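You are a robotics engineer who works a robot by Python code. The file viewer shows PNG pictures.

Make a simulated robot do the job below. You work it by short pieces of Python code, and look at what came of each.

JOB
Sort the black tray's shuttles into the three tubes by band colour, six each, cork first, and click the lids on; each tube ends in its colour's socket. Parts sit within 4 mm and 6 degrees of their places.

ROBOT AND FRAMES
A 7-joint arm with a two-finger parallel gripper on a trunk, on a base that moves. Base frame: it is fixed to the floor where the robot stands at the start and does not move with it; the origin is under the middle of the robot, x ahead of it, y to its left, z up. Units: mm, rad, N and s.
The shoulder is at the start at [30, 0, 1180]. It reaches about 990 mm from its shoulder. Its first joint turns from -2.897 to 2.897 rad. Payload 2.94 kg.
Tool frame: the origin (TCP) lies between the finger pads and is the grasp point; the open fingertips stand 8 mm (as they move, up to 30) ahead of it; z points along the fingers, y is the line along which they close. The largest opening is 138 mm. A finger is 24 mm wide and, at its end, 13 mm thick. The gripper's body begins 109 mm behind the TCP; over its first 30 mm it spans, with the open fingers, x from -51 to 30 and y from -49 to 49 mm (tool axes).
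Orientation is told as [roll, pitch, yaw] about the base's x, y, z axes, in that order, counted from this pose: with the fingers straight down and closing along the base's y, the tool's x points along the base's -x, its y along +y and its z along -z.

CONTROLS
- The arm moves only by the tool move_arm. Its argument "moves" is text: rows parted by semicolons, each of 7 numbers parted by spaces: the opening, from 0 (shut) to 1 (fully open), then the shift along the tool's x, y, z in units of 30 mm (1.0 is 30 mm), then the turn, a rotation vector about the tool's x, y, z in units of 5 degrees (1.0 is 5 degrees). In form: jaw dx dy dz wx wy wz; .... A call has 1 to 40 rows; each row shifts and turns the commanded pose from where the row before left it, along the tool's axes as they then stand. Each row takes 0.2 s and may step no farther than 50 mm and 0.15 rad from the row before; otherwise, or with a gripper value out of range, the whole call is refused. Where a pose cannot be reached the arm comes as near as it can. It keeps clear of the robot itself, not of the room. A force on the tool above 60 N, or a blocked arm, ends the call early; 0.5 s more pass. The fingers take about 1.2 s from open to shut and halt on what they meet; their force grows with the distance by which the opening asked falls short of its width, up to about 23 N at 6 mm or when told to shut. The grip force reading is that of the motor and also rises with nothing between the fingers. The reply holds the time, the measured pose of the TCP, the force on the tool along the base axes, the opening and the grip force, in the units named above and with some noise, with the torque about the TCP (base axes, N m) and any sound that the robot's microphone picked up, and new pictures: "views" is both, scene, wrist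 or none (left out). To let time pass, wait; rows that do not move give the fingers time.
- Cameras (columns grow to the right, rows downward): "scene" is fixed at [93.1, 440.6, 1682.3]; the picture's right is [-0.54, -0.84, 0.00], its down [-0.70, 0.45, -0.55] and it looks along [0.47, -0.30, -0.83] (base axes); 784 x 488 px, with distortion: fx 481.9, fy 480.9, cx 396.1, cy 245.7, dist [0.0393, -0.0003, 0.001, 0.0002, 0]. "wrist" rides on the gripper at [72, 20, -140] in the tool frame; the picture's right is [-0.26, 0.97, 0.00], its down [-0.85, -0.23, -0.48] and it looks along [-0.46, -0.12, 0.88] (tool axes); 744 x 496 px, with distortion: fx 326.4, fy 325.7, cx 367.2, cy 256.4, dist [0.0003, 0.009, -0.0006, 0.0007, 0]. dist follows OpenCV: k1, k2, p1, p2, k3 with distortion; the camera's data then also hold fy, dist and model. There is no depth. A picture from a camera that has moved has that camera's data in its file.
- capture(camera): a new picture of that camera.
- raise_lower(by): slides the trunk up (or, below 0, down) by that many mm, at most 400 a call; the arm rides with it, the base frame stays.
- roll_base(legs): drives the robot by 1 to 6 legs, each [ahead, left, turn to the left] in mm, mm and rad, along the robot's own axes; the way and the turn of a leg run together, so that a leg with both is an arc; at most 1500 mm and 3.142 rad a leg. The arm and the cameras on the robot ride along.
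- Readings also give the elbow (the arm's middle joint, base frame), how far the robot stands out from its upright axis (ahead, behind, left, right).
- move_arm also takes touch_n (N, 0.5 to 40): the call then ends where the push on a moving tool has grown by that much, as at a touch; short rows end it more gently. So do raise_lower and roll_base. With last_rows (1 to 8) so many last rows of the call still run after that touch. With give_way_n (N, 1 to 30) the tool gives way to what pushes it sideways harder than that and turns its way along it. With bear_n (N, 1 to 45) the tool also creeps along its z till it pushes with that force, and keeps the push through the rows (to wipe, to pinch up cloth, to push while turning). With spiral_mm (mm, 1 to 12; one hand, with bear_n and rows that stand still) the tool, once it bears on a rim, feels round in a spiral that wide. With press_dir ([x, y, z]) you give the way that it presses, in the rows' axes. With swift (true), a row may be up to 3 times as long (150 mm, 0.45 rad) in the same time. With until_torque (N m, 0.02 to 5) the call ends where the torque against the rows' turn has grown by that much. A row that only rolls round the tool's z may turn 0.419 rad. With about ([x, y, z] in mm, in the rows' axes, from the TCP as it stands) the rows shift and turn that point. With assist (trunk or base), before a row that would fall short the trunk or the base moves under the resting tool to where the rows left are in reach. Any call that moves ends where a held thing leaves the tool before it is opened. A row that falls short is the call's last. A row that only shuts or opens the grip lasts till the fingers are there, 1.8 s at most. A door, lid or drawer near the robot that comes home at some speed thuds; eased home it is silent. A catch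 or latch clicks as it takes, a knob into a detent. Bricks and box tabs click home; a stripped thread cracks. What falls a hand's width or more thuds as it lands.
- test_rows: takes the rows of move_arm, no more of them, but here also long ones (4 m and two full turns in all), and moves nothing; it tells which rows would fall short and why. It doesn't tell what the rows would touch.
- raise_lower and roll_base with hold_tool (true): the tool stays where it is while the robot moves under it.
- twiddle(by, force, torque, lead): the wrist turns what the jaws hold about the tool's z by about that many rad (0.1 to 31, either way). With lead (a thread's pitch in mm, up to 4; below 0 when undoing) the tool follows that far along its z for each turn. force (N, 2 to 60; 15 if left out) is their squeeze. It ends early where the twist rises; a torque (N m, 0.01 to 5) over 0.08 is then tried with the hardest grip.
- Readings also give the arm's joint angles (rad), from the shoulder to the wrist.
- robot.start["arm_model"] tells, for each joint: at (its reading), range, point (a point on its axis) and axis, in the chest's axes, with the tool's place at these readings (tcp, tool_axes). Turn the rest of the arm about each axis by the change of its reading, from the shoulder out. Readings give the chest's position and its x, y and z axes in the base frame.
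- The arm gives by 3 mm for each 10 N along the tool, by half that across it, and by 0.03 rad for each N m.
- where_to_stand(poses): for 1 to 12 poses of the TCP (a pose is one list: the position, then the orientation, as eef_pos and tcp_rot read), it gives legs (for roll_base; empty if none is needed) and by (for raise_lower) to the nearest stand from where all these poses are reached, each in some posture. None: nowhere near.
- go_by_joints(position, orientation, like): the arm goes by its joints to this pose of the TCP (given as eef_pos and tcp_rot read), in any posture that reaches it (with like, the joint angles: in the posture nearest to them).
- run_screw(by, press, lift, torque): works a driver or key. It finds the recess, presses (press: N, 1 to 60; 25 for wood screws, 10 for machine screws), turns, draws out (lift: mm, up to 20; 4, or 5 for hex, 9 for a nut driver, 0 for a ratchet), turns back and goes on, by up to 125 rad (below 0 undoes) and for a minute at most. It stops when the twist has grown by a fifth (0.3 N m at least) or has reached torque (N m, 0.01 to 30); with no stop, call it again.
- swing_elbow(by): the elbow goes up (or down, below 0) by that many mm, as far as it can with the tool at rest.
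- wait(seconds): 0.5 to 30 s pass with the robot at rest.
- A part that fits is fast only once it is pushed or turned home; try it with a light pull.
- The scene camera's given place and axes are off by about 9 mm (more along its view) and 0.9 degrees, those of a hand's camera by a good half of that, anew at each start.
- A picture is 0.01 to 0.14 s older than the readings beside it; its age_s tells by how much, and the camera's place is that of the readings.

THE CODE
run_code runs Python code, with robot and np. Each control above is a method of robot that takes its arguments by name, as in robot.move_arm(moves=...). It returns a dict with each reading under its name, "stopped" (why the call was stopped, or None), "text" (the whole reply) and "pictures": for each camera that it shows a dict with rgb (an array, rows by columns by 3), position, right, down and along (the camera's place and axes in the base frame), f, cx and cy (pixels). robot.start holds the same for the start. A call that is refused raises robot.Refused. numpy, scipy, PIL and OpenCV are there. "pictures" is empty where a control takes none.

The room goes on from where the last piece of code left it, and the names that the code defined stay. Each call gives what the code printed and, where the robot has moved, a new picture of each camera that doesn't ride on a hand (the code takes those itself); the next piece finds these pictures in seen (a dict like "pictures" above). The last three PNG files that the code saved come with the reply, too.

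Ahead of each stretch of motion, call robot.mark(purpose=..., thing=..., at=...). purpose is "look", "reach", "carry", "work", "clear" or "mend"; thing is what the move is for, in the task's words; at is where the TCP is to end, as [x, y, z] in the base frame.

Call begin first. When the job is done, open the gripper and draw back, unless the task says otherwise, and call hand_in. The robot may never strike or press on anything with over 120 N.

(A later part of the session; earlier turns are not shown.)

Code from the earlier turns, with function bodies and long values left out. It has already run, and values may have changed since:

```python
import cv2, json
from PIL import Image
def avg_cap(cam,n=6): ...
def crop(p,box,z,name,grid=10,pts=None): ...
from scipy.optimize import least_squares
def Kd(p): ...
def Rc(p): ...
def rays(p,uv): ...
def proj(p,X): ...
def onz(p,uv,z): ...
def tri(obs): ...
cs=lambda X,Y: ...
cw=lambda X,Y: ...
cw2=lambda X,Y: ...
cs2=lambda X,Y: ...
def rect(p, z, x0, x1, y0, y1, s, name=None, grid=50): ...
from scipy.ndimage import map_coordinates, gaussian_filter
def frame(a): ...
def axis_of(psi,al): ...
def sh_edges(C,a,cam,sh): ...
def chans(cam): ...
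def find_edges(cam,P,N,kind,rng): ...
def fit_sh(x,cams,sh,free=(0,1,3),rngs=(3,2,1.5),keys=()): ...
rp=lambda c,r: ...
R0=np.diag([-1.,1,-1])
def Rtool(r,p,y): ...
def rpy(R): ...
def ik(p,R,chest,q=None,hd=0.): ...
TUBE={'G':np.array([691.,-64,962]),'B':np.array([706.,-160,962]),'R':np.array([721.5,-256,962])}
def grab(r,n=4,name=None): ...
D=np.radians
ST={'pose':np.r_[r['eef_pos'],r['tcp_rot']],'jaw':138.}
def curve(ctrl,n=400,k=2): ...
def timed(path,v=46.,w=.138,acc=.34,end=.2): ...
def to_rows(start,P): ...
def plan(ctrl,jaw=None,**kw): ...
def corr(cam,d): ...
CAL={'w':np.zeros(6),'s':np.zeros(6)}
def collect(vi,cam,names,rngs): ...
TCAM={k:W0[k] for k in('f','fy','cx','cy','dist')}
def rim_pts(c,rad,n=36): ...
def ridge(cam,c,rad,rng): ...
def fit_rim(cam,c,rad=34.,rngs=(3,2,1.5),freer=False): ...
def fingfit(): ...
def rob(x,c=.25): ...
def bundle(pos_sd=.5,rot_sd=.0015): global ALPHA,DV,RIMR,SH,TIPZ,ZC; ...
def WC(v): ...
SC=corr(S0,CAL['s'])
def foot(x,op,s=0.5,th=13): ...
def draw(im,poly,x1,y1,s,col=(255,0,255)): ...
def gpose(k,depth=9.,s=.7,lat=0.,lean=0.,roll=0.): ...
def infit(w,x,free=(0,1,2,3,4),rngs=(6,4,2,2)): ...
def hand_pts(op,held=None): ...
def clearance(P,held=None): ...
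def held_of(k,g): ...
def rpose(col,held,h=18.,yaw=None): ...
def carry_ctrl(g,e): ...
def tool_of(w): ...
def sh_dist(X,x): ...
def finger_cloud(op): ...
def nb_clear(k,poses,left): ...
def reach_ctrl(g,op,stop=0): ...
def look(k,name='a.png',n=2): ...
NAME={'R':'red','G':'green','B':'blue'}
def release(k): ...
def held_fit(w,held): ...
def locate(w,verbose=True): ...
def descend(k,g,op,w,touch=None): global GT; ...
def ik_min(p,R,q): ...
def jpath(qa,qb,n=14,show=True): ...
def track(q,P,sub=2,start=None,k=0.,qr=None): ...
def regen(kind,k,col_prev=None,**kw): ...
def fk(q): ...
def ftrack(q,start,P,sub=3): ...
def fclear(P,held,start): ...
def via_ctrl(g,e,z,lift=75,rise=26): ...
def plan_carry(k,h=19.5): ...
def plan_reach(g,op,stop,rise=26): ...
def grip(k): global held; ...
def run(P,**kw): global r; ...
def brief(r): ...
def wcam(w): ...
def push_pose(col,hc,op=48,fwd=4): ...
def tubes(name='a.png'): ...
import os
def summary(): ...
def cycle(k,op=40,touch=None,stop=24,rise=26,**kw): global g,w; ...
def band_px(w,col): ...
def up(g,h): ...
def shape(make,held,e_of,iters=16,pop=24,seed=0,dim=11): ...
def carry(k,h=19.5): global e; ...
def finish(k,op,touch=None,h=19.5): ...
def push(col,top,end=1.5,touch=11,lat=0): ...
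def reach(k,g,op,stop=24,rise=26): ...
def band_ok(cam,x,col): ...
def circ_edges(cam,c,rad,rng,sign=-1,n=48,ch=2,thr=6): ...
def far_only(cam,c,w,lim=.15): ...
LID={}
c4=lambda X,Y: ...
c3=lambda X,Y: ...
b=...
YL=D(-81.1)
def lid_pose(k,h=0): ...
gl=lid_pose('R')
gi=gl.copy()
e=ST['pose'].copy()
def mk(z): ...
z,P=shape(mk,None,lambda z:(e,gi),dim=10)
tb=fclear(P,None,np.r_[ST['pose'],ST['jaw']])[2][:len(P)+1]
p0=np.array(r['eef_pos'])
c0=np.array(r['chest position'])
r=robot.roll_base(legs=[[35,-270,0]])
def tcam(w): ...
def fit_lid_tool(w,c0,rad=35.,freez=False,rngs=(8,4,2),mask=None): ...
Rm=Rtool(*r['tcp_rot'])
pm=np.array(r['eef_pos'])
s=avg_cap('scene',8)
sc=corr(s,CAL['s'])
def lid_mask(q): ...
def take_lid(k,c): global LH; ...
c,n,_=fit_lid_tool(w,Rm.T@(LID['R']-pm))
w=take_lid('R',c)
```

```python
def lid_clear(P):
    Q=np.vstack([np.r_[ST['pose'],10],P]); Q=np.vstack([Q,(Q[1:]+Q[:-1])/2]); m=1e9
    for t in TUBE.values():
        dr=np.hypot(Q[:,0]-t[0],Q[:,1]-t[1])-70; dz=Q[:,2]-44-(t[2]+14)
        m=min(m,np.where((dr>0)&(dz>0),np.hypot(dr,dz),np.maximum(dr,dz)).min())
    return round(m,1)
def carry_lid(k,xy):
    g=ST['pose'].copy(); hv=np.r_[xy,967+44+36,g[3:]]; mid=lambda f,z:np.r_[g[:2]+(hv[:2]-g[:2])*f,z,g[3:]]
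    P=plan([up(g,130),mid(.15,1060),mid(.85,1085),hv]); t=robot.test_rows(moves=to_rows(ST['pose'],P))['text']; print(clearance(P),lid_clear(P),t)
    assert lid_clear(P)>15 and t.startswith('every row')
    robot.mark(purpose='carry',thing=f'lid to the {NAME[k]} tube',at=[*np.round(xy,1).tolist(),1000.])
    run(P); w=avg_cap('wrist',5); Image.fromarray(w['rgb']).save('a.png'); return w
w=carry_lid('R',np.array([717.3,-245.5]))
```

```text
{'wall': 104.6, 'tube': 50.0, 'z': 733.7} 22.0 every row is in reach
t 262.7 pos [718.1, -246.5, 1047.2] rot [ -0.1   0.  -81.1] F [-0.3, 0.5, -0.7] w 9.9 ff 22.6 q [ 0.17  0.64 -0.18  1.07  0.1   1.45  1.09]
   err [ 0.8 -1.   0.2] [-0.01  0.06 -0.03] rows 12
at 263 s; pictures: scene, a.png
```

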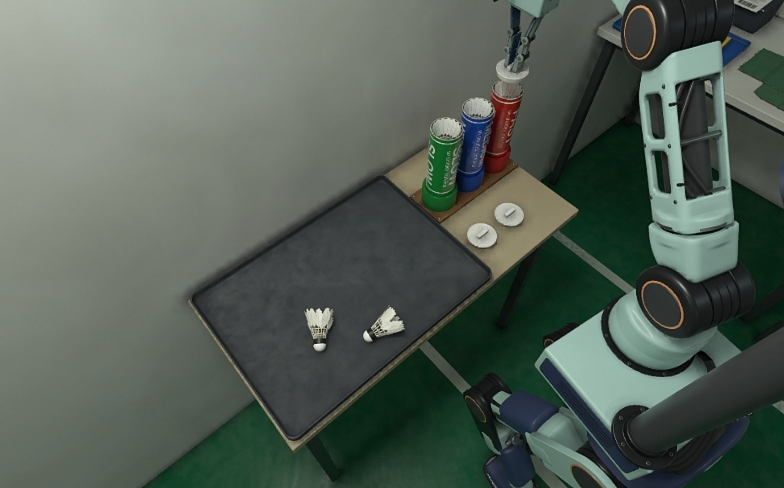

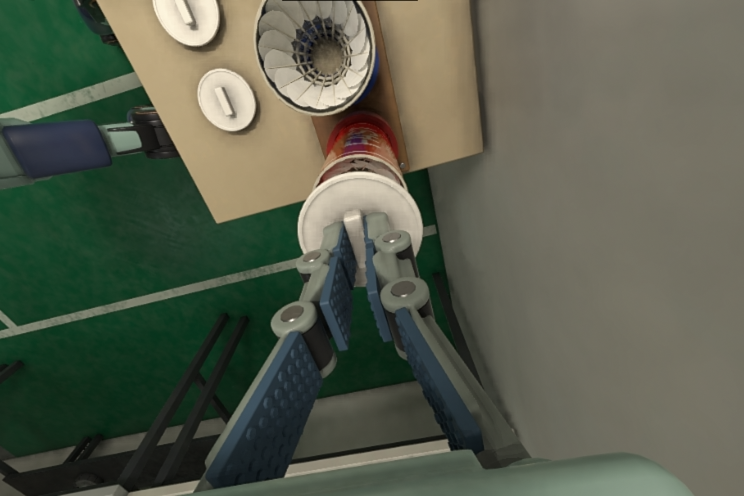

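```python
def flatcam(w):
    t=tcam(w); cam=dict(t); cam['position']=R0@t['position']
    for k in('right','down','along'): cam[k]=R0@t[k]
    return cam
def rim_in_tool(w,k,c0,freez=False,hide=True,rad=34.15):
    cam=flatcam(w); z=R0@c0; poly=proj(cam,rim_pts(R0@LH,37,72)[0]).astype(np.float32)
    from scipy.ndimage import map_coordinates as mc
    for rng in(4,2.5,1.5):
        P,N=rim_pts(z,rad,120); uv=proj(cam,P); tg=np.roll(uv,-1,0)-np.roll(uv,1,0); n=np.c_[-tg[:,1],tg[:,0]]; n/=np.linalg.norm(n,axis=1)[:,None]; n*=np.sign((n*(proj(cam,P+N)-uv)).sum(1))[:,None]
        g=chans(cam)[2]; ts=np.arange(-rng,rng+.01,.1); q=uv.copy(); wt=np.zeros(120)
        for i in range(120):
            if uv[i,1]<5 or (hide and (cv2.pointPolygonTest(poly,tuple(map(float,uv[i])),False)>=0 or uv[i,1]>215)): continue
            s_=uv[i]+ts[:,None]*n[i]; pr=mc(g,[s_[:,1],s_[:,0]],order=1); pr=gaussian_filter(pr,3,mode='nearest')
            pk=[j for j in range(1,len(ts)-1) if pr[j]>pr[j-1] and pr[j]>=pr[j+1] and pr[j]>.75*pr.max()]
            if pk: q[i]=s_[pk[-1]]; wt[i]=1
        o=least_squares(lambda y:((proj(cam,rim_pts(np.r_[y[:2],y[2] if freez else z[2]],rad,120)[0])-q)*n).sum(1)*wt,z,loss='cauchy',f_scale=.3); z=np.r_[o.x[:2],o.x[2] if freez else z[2]]
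    return R0@z,int(wt.sum()),int((np.abs(o.fun[wt>0])<.4).sum())
Rm=Rtool(*r['tcp_rot']); pm=np.array(r['eef_pos'])
L2,n,_=fit_lid_tool(w,LH,rngs=(3,2)); print('lid',L2.round(2),n)
cb,n,m=rim_in_tool(w,'B',Rm.T@(np.array([702.5,-151,967])-pm),freez=True,hide=False); print('blue',cb.round(2),n,m,(pm+Rm@cb).round(1))
cr,n,m=rim_in_tool(w,'R',Rm.T@(np.array([717.3,-246,967])-pm)); print('red',cr.round(2),n,m,(pm+Rm@cr).round(1))
cam=flatcam(w); crop(w,(240,0,450,240),5,'a.png',pts=np.vstack([proj(cam,rim_pts(R0@c,rad,60)[0]) for c,rad in((cb,34.15),(cr,34.15),(L2,35))]))
s=avg_cap('scene',8); crop(s,(475,40,545,120),12,'b.png',grid=0)
```

```text
lid [ 0.71  0.2  30.3 ] 43
blue [95.53 -1.58 86.54] 85 75 [ 701.7 -152.4  960.7]
red [-0.43 -1.1  80.2 ] 42 35 [ 717.  -247.1  967. ]
at 263 s; pictures: a.png, b.png
```

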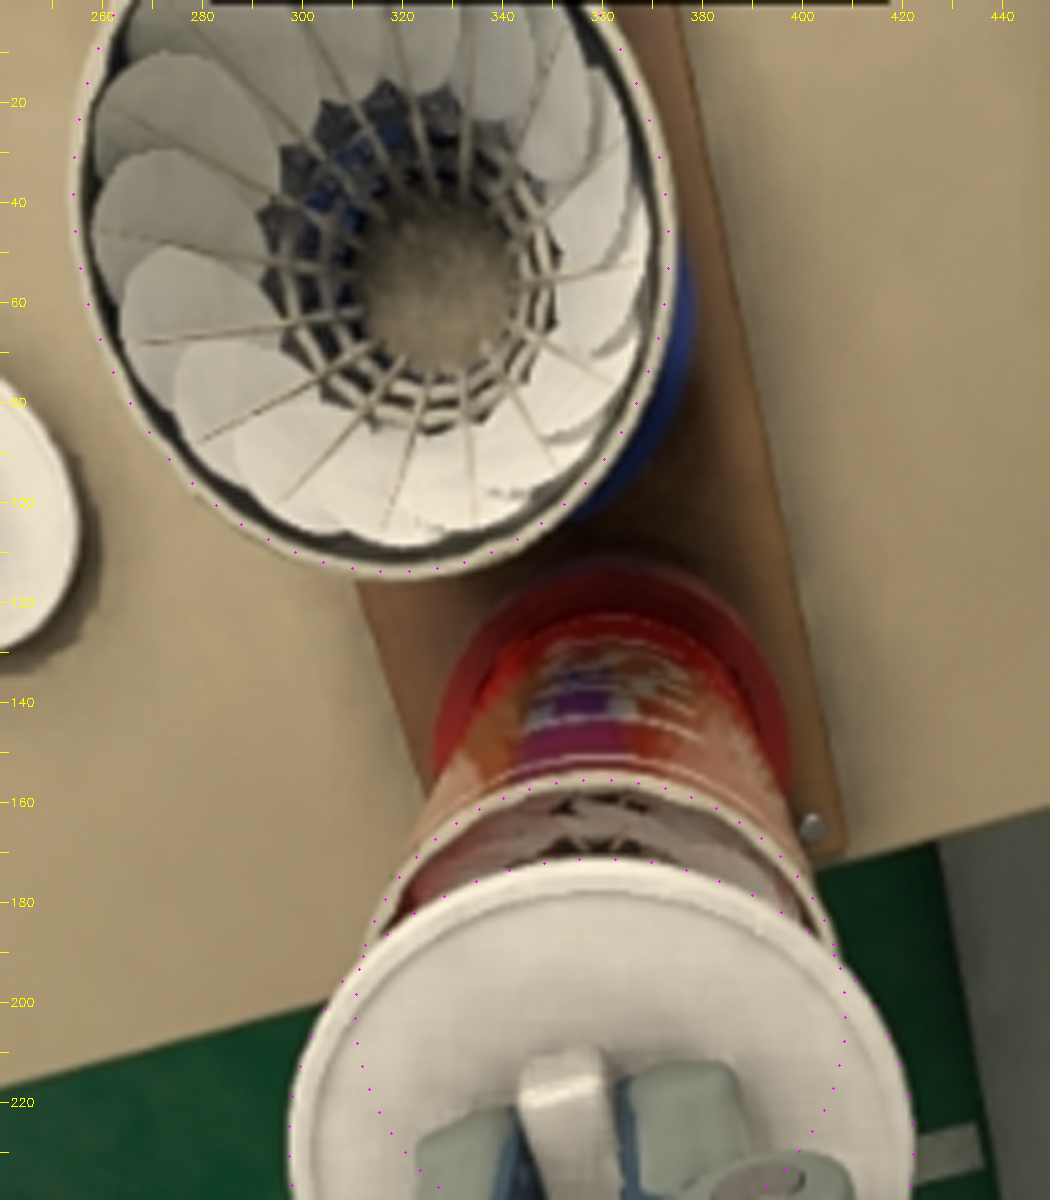

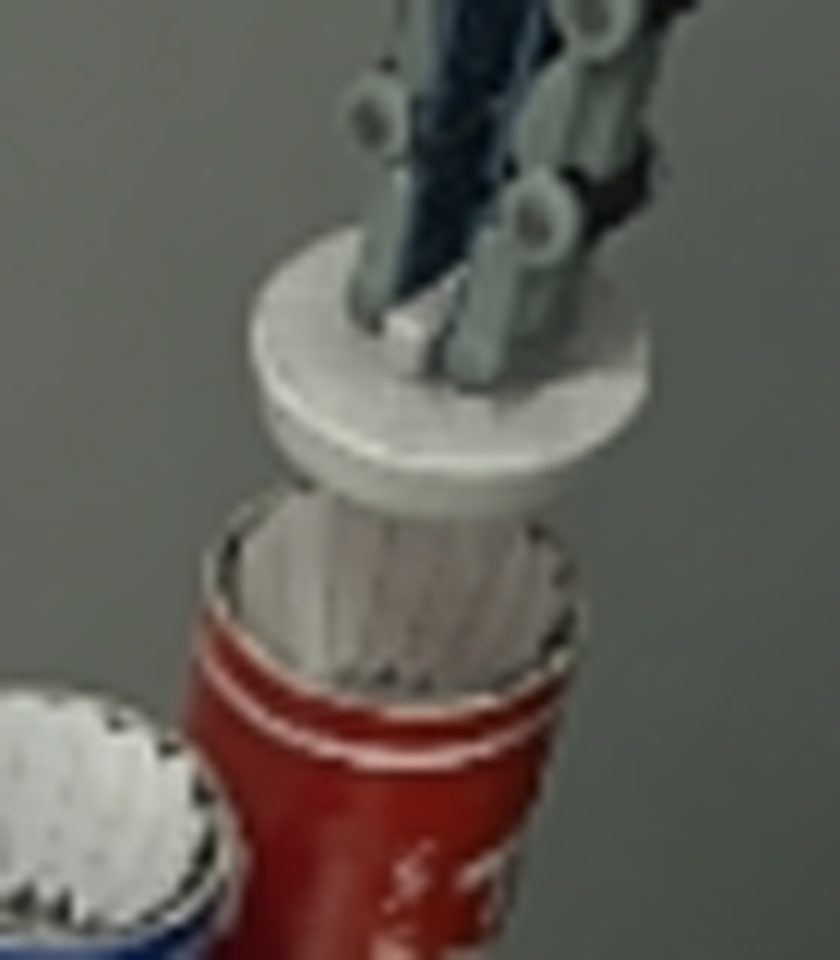

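```python
def set_lid(k,d):
    Rm=Rtool(*ST['pose'][3:]); g=ST['pose'].copy(); g[:3]+=Rm@np.r_[d,0]; g[2]=1000
    robot.mark(purpose='carry',thing=f'lid onto the {NAME[k]} tube',at=g[:3].round(1).tolist())
    run(plan([up(g,35),up(g,17)],v=20,acc=.5,end=.25))
    run(plan([up(g,-4)],v=2.5,acc=1,end=1),touch_n=10); print(r['ft_torque'])
def lidpic():
    w=avg_cap('wrist',3); s=avg_cap('scene',5)
    a=cv2.resize(w['rgb'][110:290,270:450],None,fx=3,fy=3,interpolation=cv2.INTER_CUBIC)
    b=cv2.resize(s['rgb'][62:152,420:535],None,fx=6,fy=6,interpolation=cv2.INTER_CUBIC)
    for f in('a.png','b.png','c.png'):
        if os.path.exists(f): os.remove(f)
    Image.fromarray(np.hstack([a,b])).save('s.png'); L,n,_=fit_lid_tool(w,LH,rngs=(4,2),freez=True); print('lid in tool',L.round(2),n); return w
set_lid('R',[-1.4,-1.7]); w=lidpic()
```

```text
t 263.8 pos [715.4, -248.6, 1016.6] rot [ -0.1   0.  -81.1] F [0.0, 0.8, -0.5] w 9.9 ff 22.8 q [ 0.17  0.64 -0.18  1.15  0.1   1.36  1.08]
   err [-0.4 -1.5 -0.4] [-0.01  0.06 -0.03] rows 4
t 266.0 pos [716.0, -249.0, 1000.0] rot [  0.2  -0.1 -81.1] F [0.3, 0.6, 5.0] w 9.9 ff 22.7 q [ 0.17  0.64 -0.18  1.19  0.11  1.31  1.08]
   err [ 0.2 -1.9  4. ] [-0.08 -0.24 -0.03] rows 9
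[-0.03, -0.06, 0.02]
lid in tool [ 0.89  0.3  29.78] 35
at 266 s; pictures: scene, s.png
```

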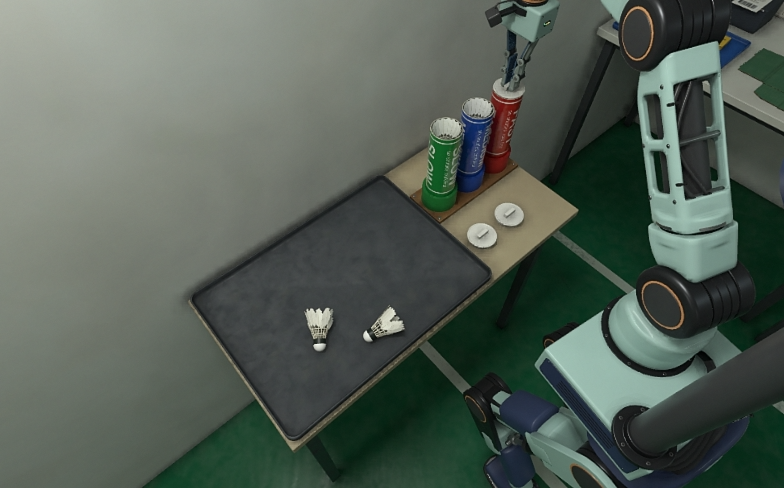

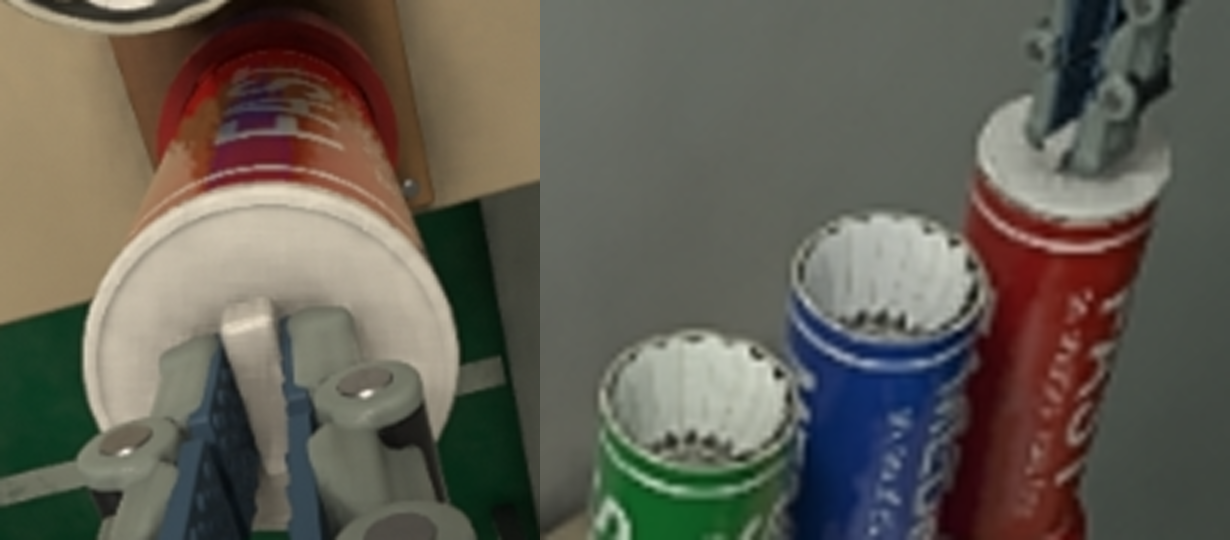

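```python
robot.mark(purpose='work',thing='click the lid on the red tube',at=[716,-249,998])
run(plan([up(ST['pose'],-7)],v=1.5,acc=1,end=1),touch_n=22); print(r['ft_torque']); w=lidpic()
```

```text
t 267.2 pos [716.5, -246.8, 999.1] rot [  0.3  -0.1 -81.2] F [0.8, 2.0, 15.7] w 9.9 ff 23.2 q [ 0.17  0.65 -0.17  1.19  0.11  1.31  1.08]
   >> heard: snap
   err [ 0.7  0.3 10.1] [-0.   -0.35 -0.15] rows 5
[0.05, 0.03, 0.04]
lid in tool [ 0.77  0.23 29.81] 46
at 267 s; pictures: scene, s.png
```

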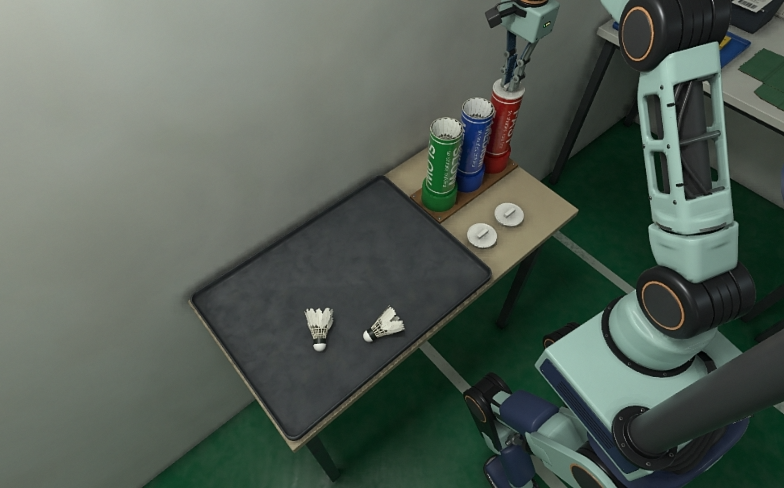

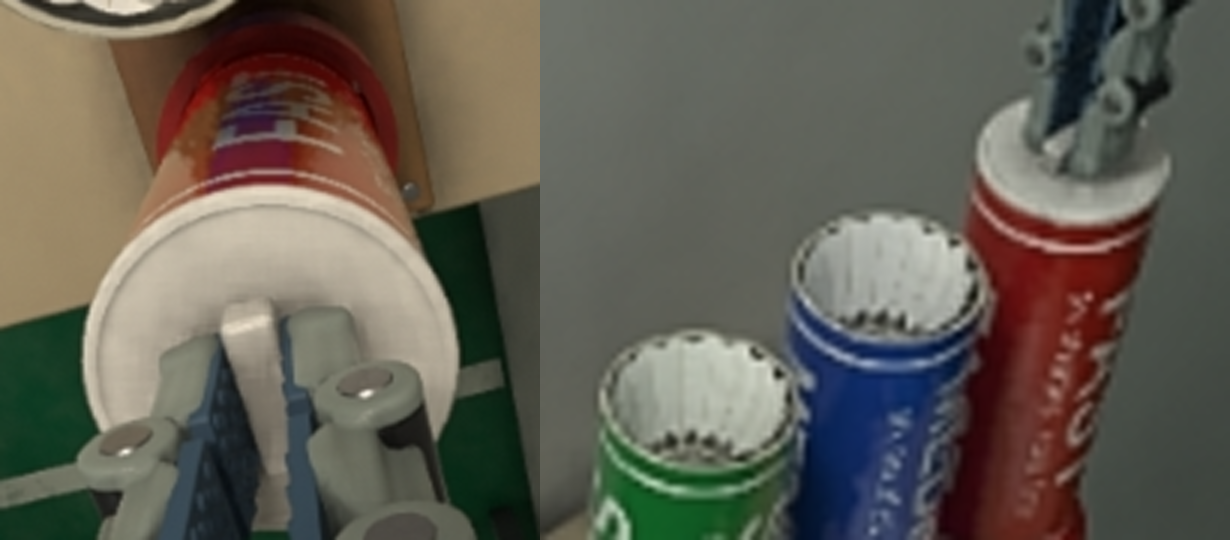

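```python
def stripe(w):
    g=w['rgb'][150:178,350:368].astype(float).min(2).mean(1); return g
def pull_check(k):
    global zs
    zs=r['eef_pos'][2]; a=ST['pose'].copy(); a[2]=zs; w0=avg_cap('wrist',3); s0=avg_cap('scene',5)
    robot.mark(purpose='work',thing=f'check the lid of the {NAME[k]} tube by a light pull',at=up(a,5)[:3].round(1).tolist())
    run([np.r_[a,0]])
    run(plan([up(a,5.5)],v=2,acc=1,end=1),touch_n=4)
    w1=avg_cap('wrist',3); s1=avg_cap('scene',5)
    A=[cv2.resize(x['rgb'][115:200,300:420],None,fx=5,fy=5,interpolation=cv2.INTER_CUBIC) for x in(w0,w1)]
    u=proj(SC,TUBE[k])[0].astype(int); B=[cv2.resize(x['rgb'][u[1]-15:u[1]+35,u[0]-30:u[0]+30],None,fx=10,fy=10,interpolation=cv2.INTER_CUBIC) for x in(s0,s1)]
    Image.fromarray(np.vstack([np.hstack(A),np.hstack(B)])).save('s.png')
pull_check('R')
```

```text
t 267.9 pos [716.5, -250.3, 999.2] rot [  0.2   0.1 -81.3] F [0.9, 0.9, -1.1] w 9.9 ff 22.5 q [ 0.17  0.64 -0.17  1.19  0.11  1.31  1.08]
   err [ 0.7 -3.2  0.1] [ 0.15 -0.21 -0.2 ] rows 1
t 269.0 pos [716.2, -248.0, 1005.1] rot [  0.1   0.  -81.3] F [0.8, 0.5, -0.9] w 9.9 ff 22.7 q [ 0.17  0.64 -0.18  1.18  0.11  1.33  1.08]
   err [ 0.4 -0.9  0.5] [ 0.02 -0.11 -0.2 ] rows 3
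at 269 s; pictures: scene, s.png
```

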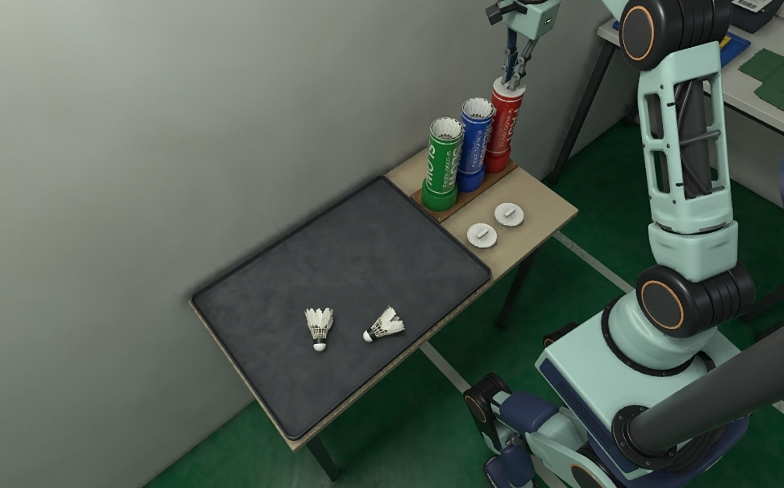

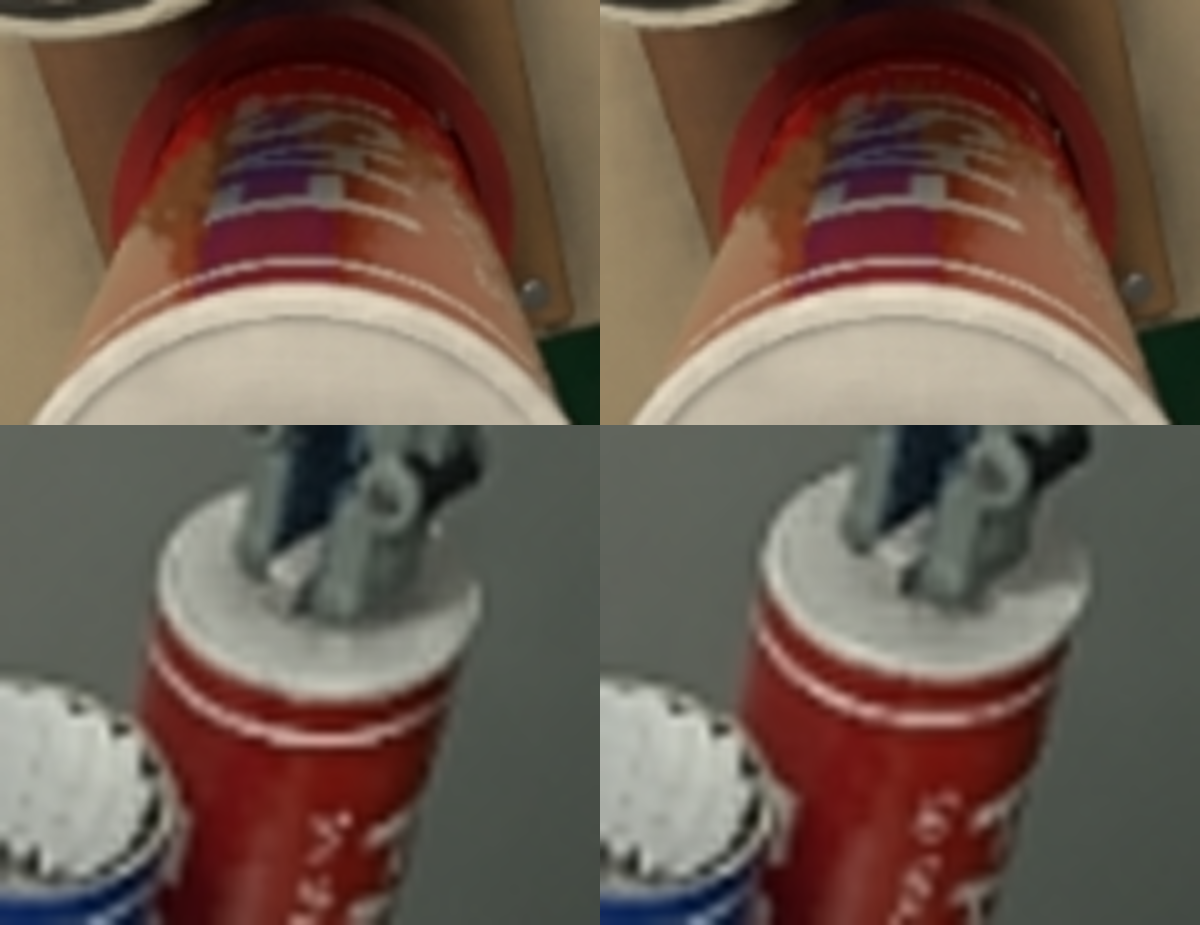

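```python
def seat_and_release(k):
    a=ST['pose'].copy(); a[2]=zs-1.5
    robot.mark(purpose='clear',thing=f'lid of the {NAME[k]} tube',at=a[:3].round(1).tolist())
    run(plan([a],v=2.5,acc=1,end=1)); run([np.r_[a,26]])
def to_lid(k,xy):
    s=ST['pose'].copy(); g=np.r_[xy,763.6,s[3:]]; mid=lambda f,z:np.r_[s[:2]+(g[:2]-s[:2])*f,z,s[3:]]
    P=plan([up(s,40),mid(.75,1045),mid(1,960),up(g,70)],jaw=26); tb=fclear(P,None,np.r_[ST['pose'],26])[2][:len(P)+1]; t=robot.test_rows(moves=to_rows(ST['pose'],P))['text']; print(tb.round(),t)
    assert t.startswith('every row')
    robot.mark(purpose='reach',thing=f'lid for the {NAME[k]} tube',at=g[:3].round(1).tolist())
    run(P); w=avg_cap('wrist',4); Rm=Rtool(*r['tcp_rot']); pm=np.array(r['eef_pos'])
    c,n,_=fit_lid_tool(w,Rm.T@(np.r_[xy,733.3]-pm)); print('lid',c.round(1),n,(pm+Rm@c).round(1)); assert n>40 and np.abs(c[:2]).max()<6
    return w,c
seat_and_release('R'); w,c=to_lid('B',np.array([553.5,-174.8])); w=take_lid('B',c)
```

```text
t 269.9 pos [715.2, -248.7, 998.6] rot [  0.1   0.1 -81.3] F [-0.4, 1.2, 2.2] w 9.9 ff 22.8 q [ 0.17  0.65 -0.18  1.19  0.11  1.31  1.08]
   err [-0.6 -1.6  1. ] [ 0.13 -0.1  -0.2 ] rows 3
t 270.7 pos [715.2, -248.8, 998.8] rot [  0.2   0.  -81.3] F [0.5, 1.0, 2.8] w 25.8 ff 0.1 q [ 0.17  0.64 -0.18  1.19  0.11  1.31  1.08]
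   err [-0.6 -1.7  1.2] [ 0.04 -0.23 -0.2 ] rows 1
[ 4. 18. 38. 47. 48. 48. 53. 51. 48. 49. 50. 50.] every row is in reach
t 273.4 pos [553.1, -175.5, 835.7] rot [  0.1   0.1 -81.3] F [0.1, -0.2, 1.0] w 26.0 ff 0.1 q [ 0.1   0.44 -0.13  2.08  0.09  0.62  1.12]
   err [-0.4 -0.7  2.1] [ 0.13 -0.1  -0.2 ] rows 11
lid [  0.8   0.3 102.4] 62 [ 553.4 -174.5  733.3]
t 274.8 pos [555.7, -175.9, 767.0] rot [  0.1   0.1 -81.3] F [-0.2, -0.5, -0.1] w 20.4 ff 0.1 q [ 0.12  0.6  -0.1   2.09  0.13  0.46  1.09]
   err [ 2.1 -1.9 -0.2] [ 0.13 -0.1  -0.2 ] rows 5
t 276.2 pos [556.0, -175.9, 763.4] rot [  0.1   0.1 -81.3] F [-0.2, 0.0, 0.5] w 20.4 ff 0.1 q [ 0.12  0.61 -0.1   2.09  0.13  0.45  1.09]
   >> stopped in row 5: the force on the tool changed by as much as was asked; the commanded pose now lies on the row's line, as far along as the tool got
   err [ 2.4 -1.9  4.7] [ 0.13 -0.1  -0.2 ] rows 5
touch z 763.4
t 276.9 pos [553.5, -176.3, 762.9] rot [  0.1   0.1 -81.3] F [-0.4, 0.4, -0.5] w 10.2 ff 22.4 q [ 0.12  0.61 -0.1   2.09  0.13  0.45  1.09]
   err [-0.1 -2.3 -0.5] [ 0.13 -0.1  -0.2 ] rows 1
lid in tool [ 0.5  0.1 30.3] 42 [ 0.41  0.06 30.79] 41
at 277 s; pictures: scene, a.png
```

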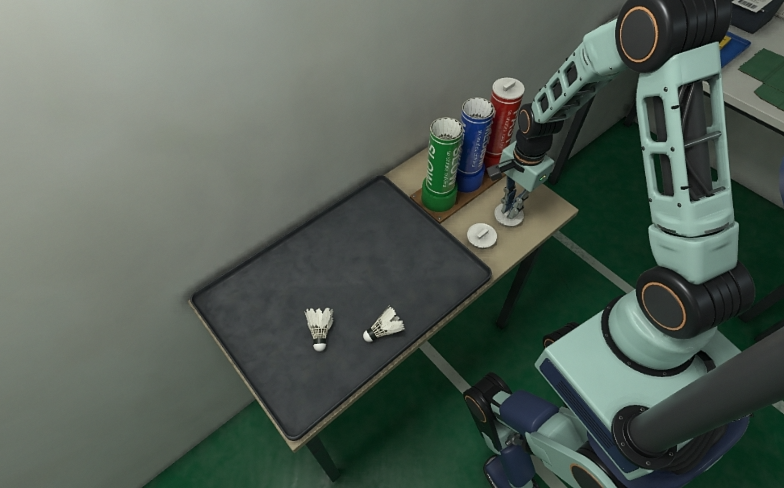

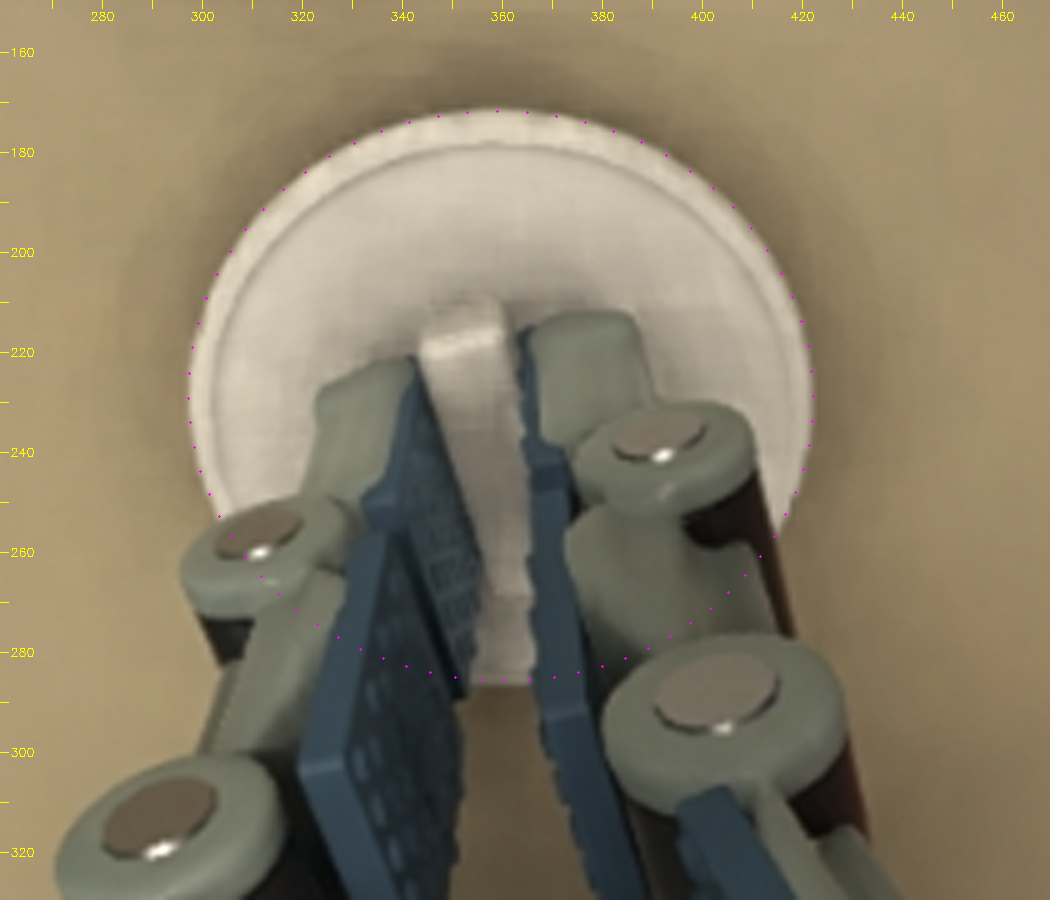

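```python
def measure(k,w,nb=None):
    Rm=Rtool(*r['tcp_rot']); pm=np.array(r['eef_pos']); L2,n,_=fit_lid_tool(w,LH,rngs=(3,2)); print('lid',L2.round(2),n)
    cr,n,m=rim_in_tool(w,k,np.array([0,0,pm[2]-966]),rad=33.8); print(k,cr.round(2),n,m,(pm+Rm@cr).round(1)); cs_=[(cr,33.8),(L2,35)]
    if nb:
        cb,n2,m2=rim_in_tool(w,nb,np.array([96.3,0,pm[2]-966]),hide=False,rad=33.8); print(nb,cb.round(2),n2,m2); cs_.append((cb,33.8))
    cam=flatcam(w); crop(w,(240,0,450,240),4,'a.png',pts=np.vstack([proj(cam,rim_pts(R0@c,rad,60)[0]) for c,rad in cs_])); return (cr-L2)[:2]
w=carry_lid('B',np.array([700.9,-151.7])); d=measure('B',w,'G'); print(d)
```

```text
{'wall': 106.5, 'tube': 50.0, 'z': 733.4} 22.0 every row is in reach
t 279.7 pos [701.3, -153.7, 1046.2] rot [  0.1   0.1 -81.3] F [-0.1, -1.4, 0.1] w 10.2 ff 22.8 q [ 0.02  0.52 -0.15  1.26  0.08  1.37  1.25]
   err [ 0.4 -2.  -0.8] [ 0.13 -0.1  -0.2 ] rows 12
lid [ 0.53  0.16 30.3 ] 44
B [-0.36  0.77 80.2 ] 43 41 [ 702.3 -153.8  966. ]
G [95.44  0.82 80.2 ] 68 44
[-0.88491279  0.60799927]
at 280 s; pictures: scene, a.png
```

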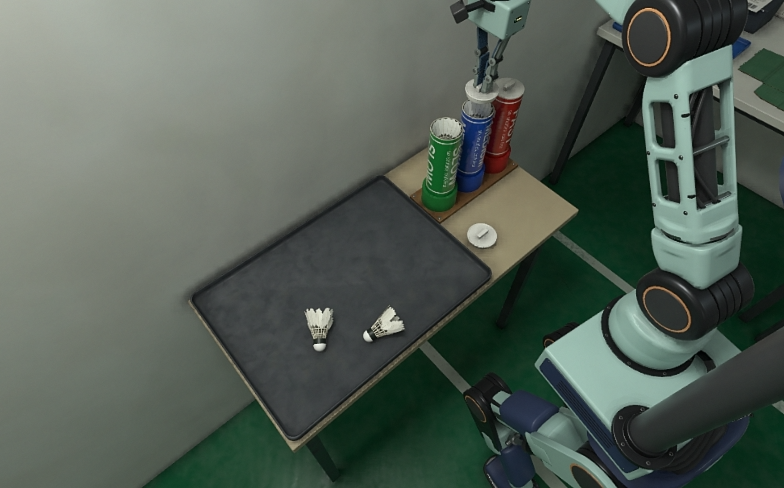

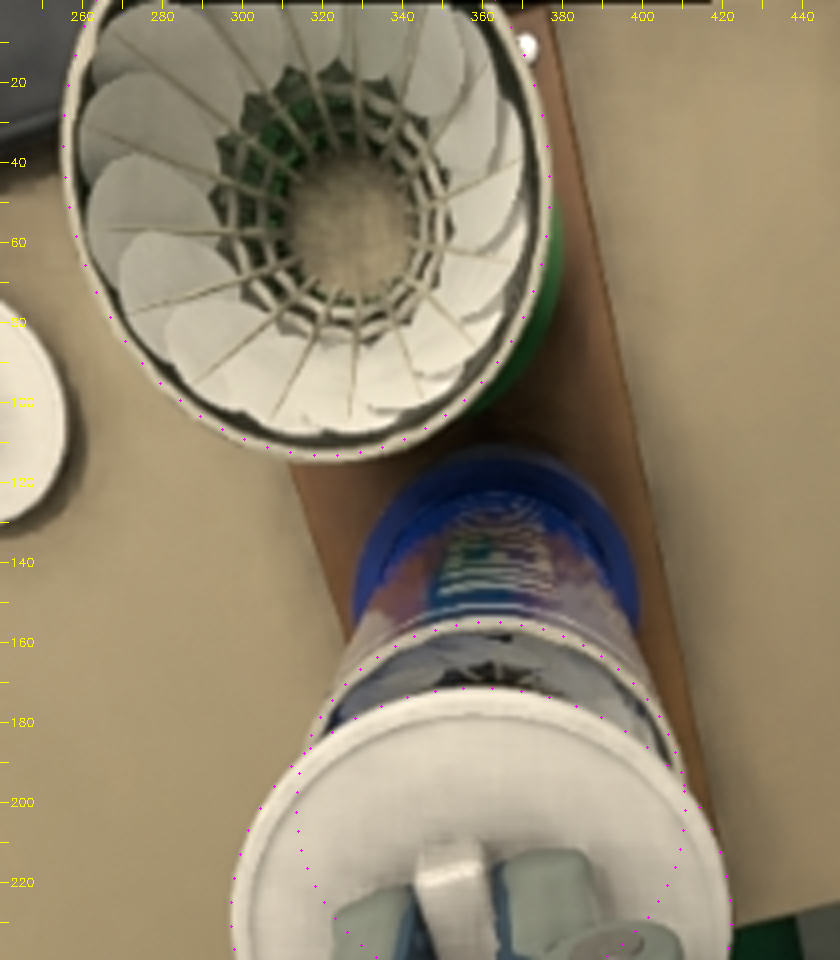

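```python
set_lid('B',d+[-.2,-.2]); print('z',r['eef_pos'][2])
assert r['eef_pos'][2]<1002.5
robot.mark(purpose='work',thing='click the lid on the blue tube',at=[*ST['pose'][:2].round(1).tolist(),998])
b=ST['pose'].copy(); b[2]=989
run(plan([b],v=1.5,acc=1,end=1),touch_n=22); print(r['ft_torque']); w=lidpic()
```

```text
t 280.9 pos [700.5, -153.2, 1016.7] rot [  0.1   0.1 -81.3] F [0.1, 0.0, 0.2] w 10.2 ff 22.9 q [ 0.02  0.53 -0.15  1.32  0.08  1.29  1.25]
   err [-1.  -0.5 -0.3] [ 0.13 -0.1  -0.2 ] rows 4
t 282.9 pos [701.9, -153.7, 1009.3] rot [  0.1   0.1 -81.3] F [-0.3, -0.3, 0.4] w 10.2 ff 22.8 q [ 0.02  0.54 -0.15  1.34  0.08  1.27  1.25]
   >> stopped in row 8: the force on the tool changed by as much as was asked; the commanded pose now lies on the row's line, as far along as the tool got
   err [ 0.4 -1.  13.3] [ 0.13 -0.1  -0.2 ] rows 9
[-0.02, 0.0, -0.04]
z 1009.3
Traceback (most recent call last):
  File "code83", line 3, in <module>
    assert r['eef_pos'][2]<1002.5
           ^^^^^^^^^^^^^^^^^^^^^^
AssertionError
at 283 s; pictures: scene
```

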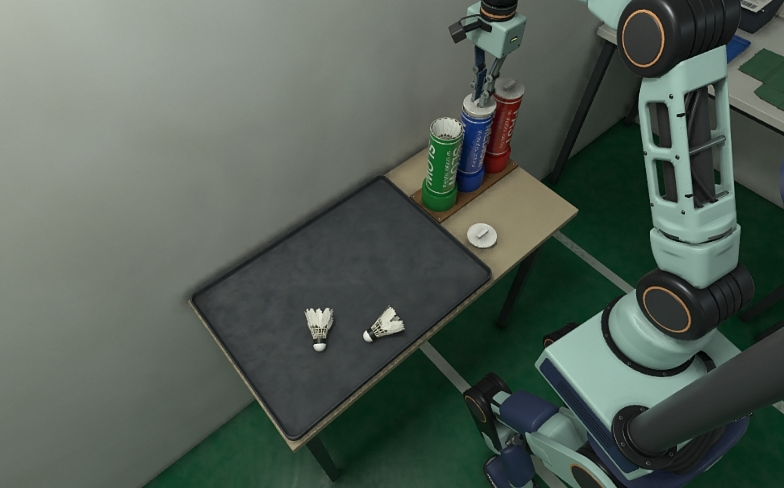

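```python
w=avg_cap('wrist',6); cam=flatcam(w); L,n,_=fit_lid_tool(w,LH,rngs=(4,2),freez=True); print(L.round(2),n)
pts=np.vstack([proj(cam,rim_pts(R0@np.array([L[0],L[1],z]),34.6,60)[0]) for z in(43.5,56)]+[proj(cam,rim_pts(R0@L,35,60)[0])])
crop(w,(285,105,435,240),8,'a.png',pts=pts)
s=avg_cap('scene',8); crop(s,(450,75,510,135),15,'b.png',grid=0)
cb,n2,m2=rim_in_tool(w,'G',np.array([96.3,0,43.3]),hide=False,rad=33.8); print(cb.round(2),n2,m2)
```

```text
[ 0.57  0.08 30.34] 42
[97.05  0.64 43.3 ] 69 47
at 283 s; pictures: a.png, b.png
```

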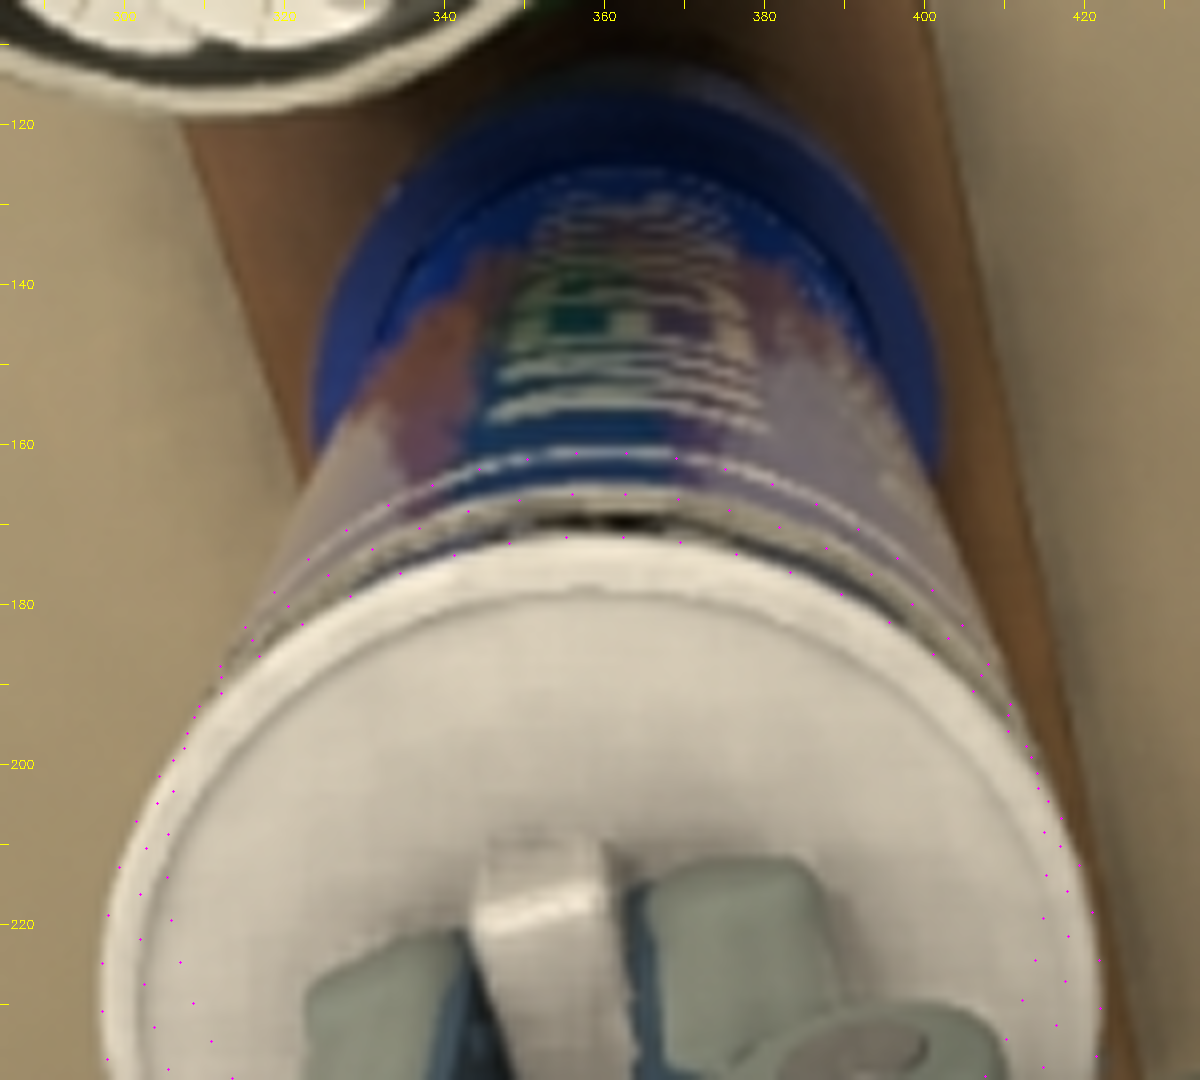

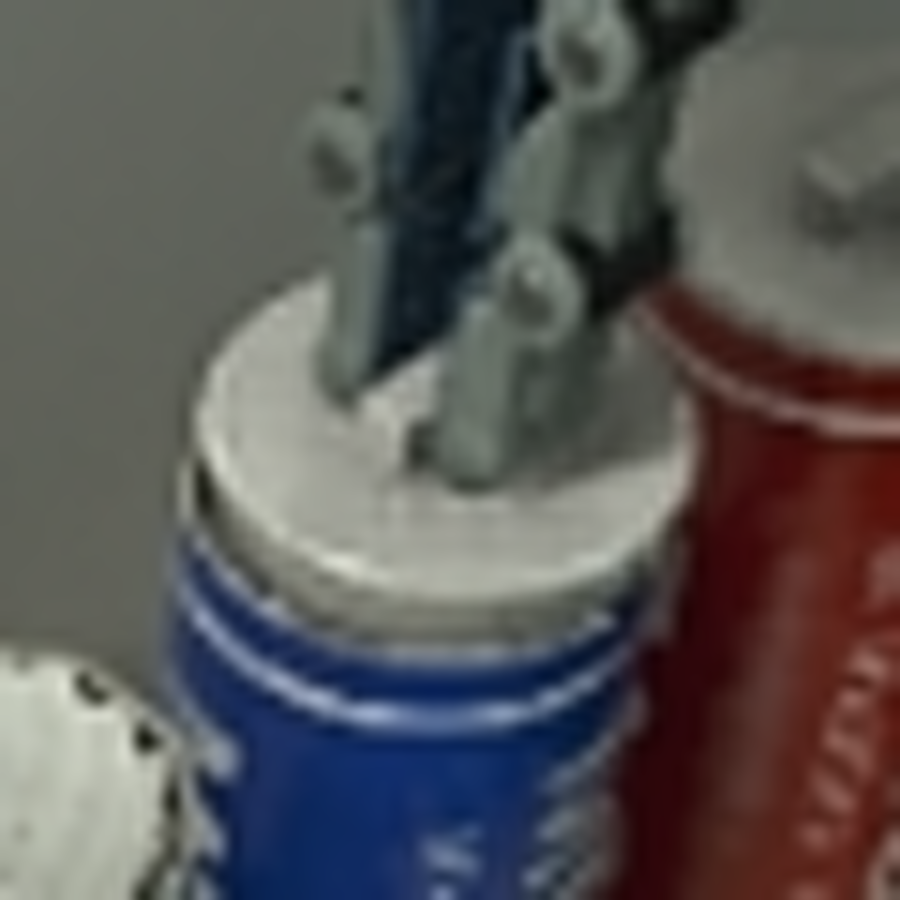

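```python
Rm=Rtool(*ST['pose'][3:]); a=ST['pose'].copy(); a[:3]+=Rm@np.array([.75,.5,0]); a[2]+=.8
robot.mark(purpose='mend',thing='lid onto the blue tube',at=[*a[:2].round(1).tolist(),1000])
b=a.copy(); b[2]=1003.5
run(np.vstack([np.r_[a,0],np.r_[a,0],np.c_[np.linspace(a,b,4)[1:],np.zeros(3)],np.r_[b,0],np.r_[b,0]])); print(r['ft_torque'],r.get('mean force'))
```

```text
t 284.4 pos [702.2, -154.5, 1008.0] rot [  0.1  -0.4 -81.2] F [1.1, 0.2, 9.4] w 10.2 ff 22.9 q [ 0.01  0.54 -0.15  1.34  0.08  1.26  1.25]
   err [ 0.4 -2.6  4.5] [-0.39 -0.12 -0.15] rows 7
[-0.2, 0.09, 0.0] [-0.57, 0.79, 10.34]
at 284 s; pictures: scene
```

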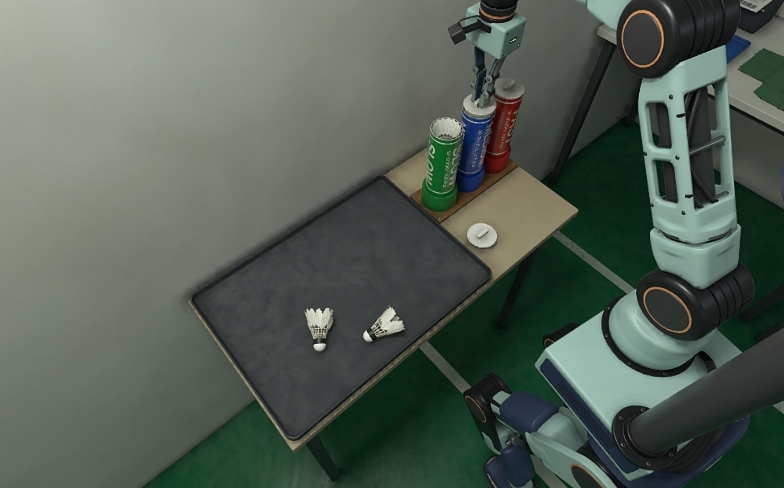

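```python
def centring(nb='G'):
    w=avg_cap('wrist',6); cam=flatcam(w); L,n,_=fit_lid_tool(w,LH,rngs=(4,2),freez=True); zt=r['eef_pos'][2]-966
    z=R0@np.array([L[0],L[1],zt+12.7]); P,N=rim_pts(z,34.6,120); g=chans(cam)[2]
    for rng in(2.,1.5):
        P,N=rim_pts(z,34.6,120); uv=proj(cam,P); n_=proj(cam,P+N)-uv; n_/=np.linalg.norm(n_,axis=1)[:,None]; ts=np.arange(-rng,rng+.01,.05); q=uv.copy(); wt=np.zeros(120)
        for i in np.where(uv[:,1]<183)[0]:
            s_=uv[i]+ts[:,None]*n_[i]; pr=gaussian_filter(map_coordinates(g[140:220,290:430],[s_[:,1]-140,s_[:,0]-290],order=3),3,mode='nearest'); j=pr.argmax()
            if 0<j<len(ts)-1: q[i]=s_[j]; wt[i]=1
        o=least_squares(lambda y:((proj(cam,rim_pts(np.r_[y,z[2]],34.6,120)[0])-q)*n_).sum(1)*wt,z[:2],loss='cauchy',f_scale=.3); z[:2]=o.x
    print('lid',L.round(2),'stripe',(R0@z).round(2),int(wt.sum()))
    if nb: print('nb',rim_in_tool(w,nb,np.array([96.3,0,zt]),hide=False,rad=33.8))
    pts=np.vstack([proj(cam,rim_pts(R0@np.array([L[0],L[1],zz]),34.6,60)[0]) for zz in(zt,zt+12.7)]+[proj(cam,rim_pts(R0@L,35,60)[0])])
    crop(w,(290,145,430,215),8,'a.png',pts=pts); return w
w=centring()
```

```text
lid [ 0.57 -0.01 30.34] stripe [ 0.59  0.24 54.7 ] 33
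nb (array([97.49971551,  0.45782361, 42.        ]), 72, 50)
at 284 s; pictures: a.png
```

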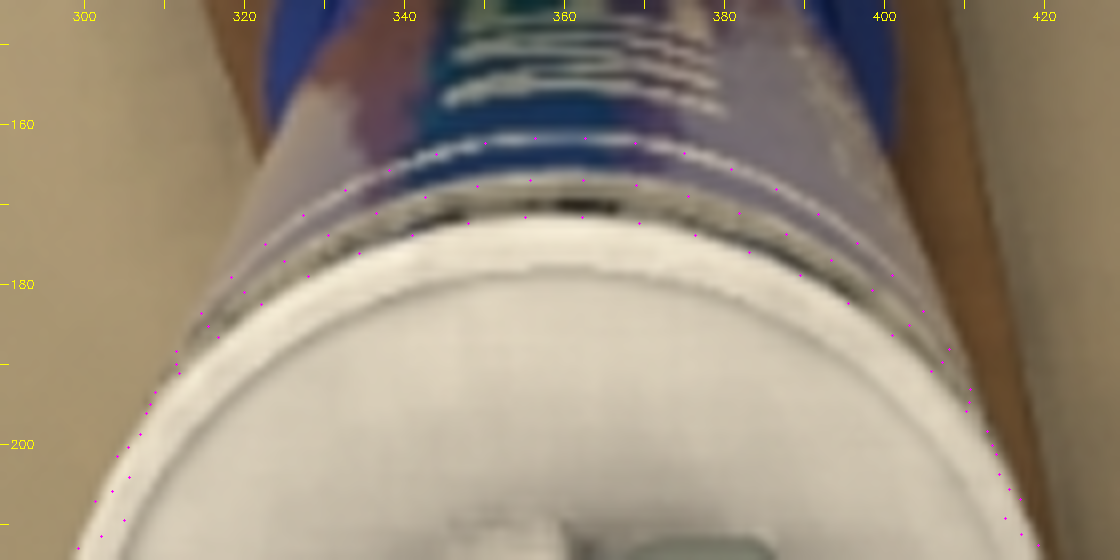

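```python
a=ST['pose'].copy(); a[2]=1010.5; a2=a.copy(); a2[:3]+=Rm@np.array([1.2,.2,0])
run([np.r_[a,0],np.r_[a2,0],np.r_[a2,0]]); w=centring()
```

```text
t 285.2 pos [701.2, -152.5, 1008.3] rot [  0.1   0.1 -81.2] F [-0.1, -0.2, 0.7] w 10.2 ff 23.0 q [ 0.01  0.54 -0.15  1.34  0.08  1.27  1.25]
   err [-0.7 -1.8 -2.2] [ 0.13 -0.1  -0.09] rows 3
lid [ 0.53 -0.1  30.42] stripe [-0.55  0.59 55.  ] 33
nb (array([95.6071746 ,  1.01431921, 42.3       ]), 57, 34)
at 285 s; pictures: scene, a.png
```

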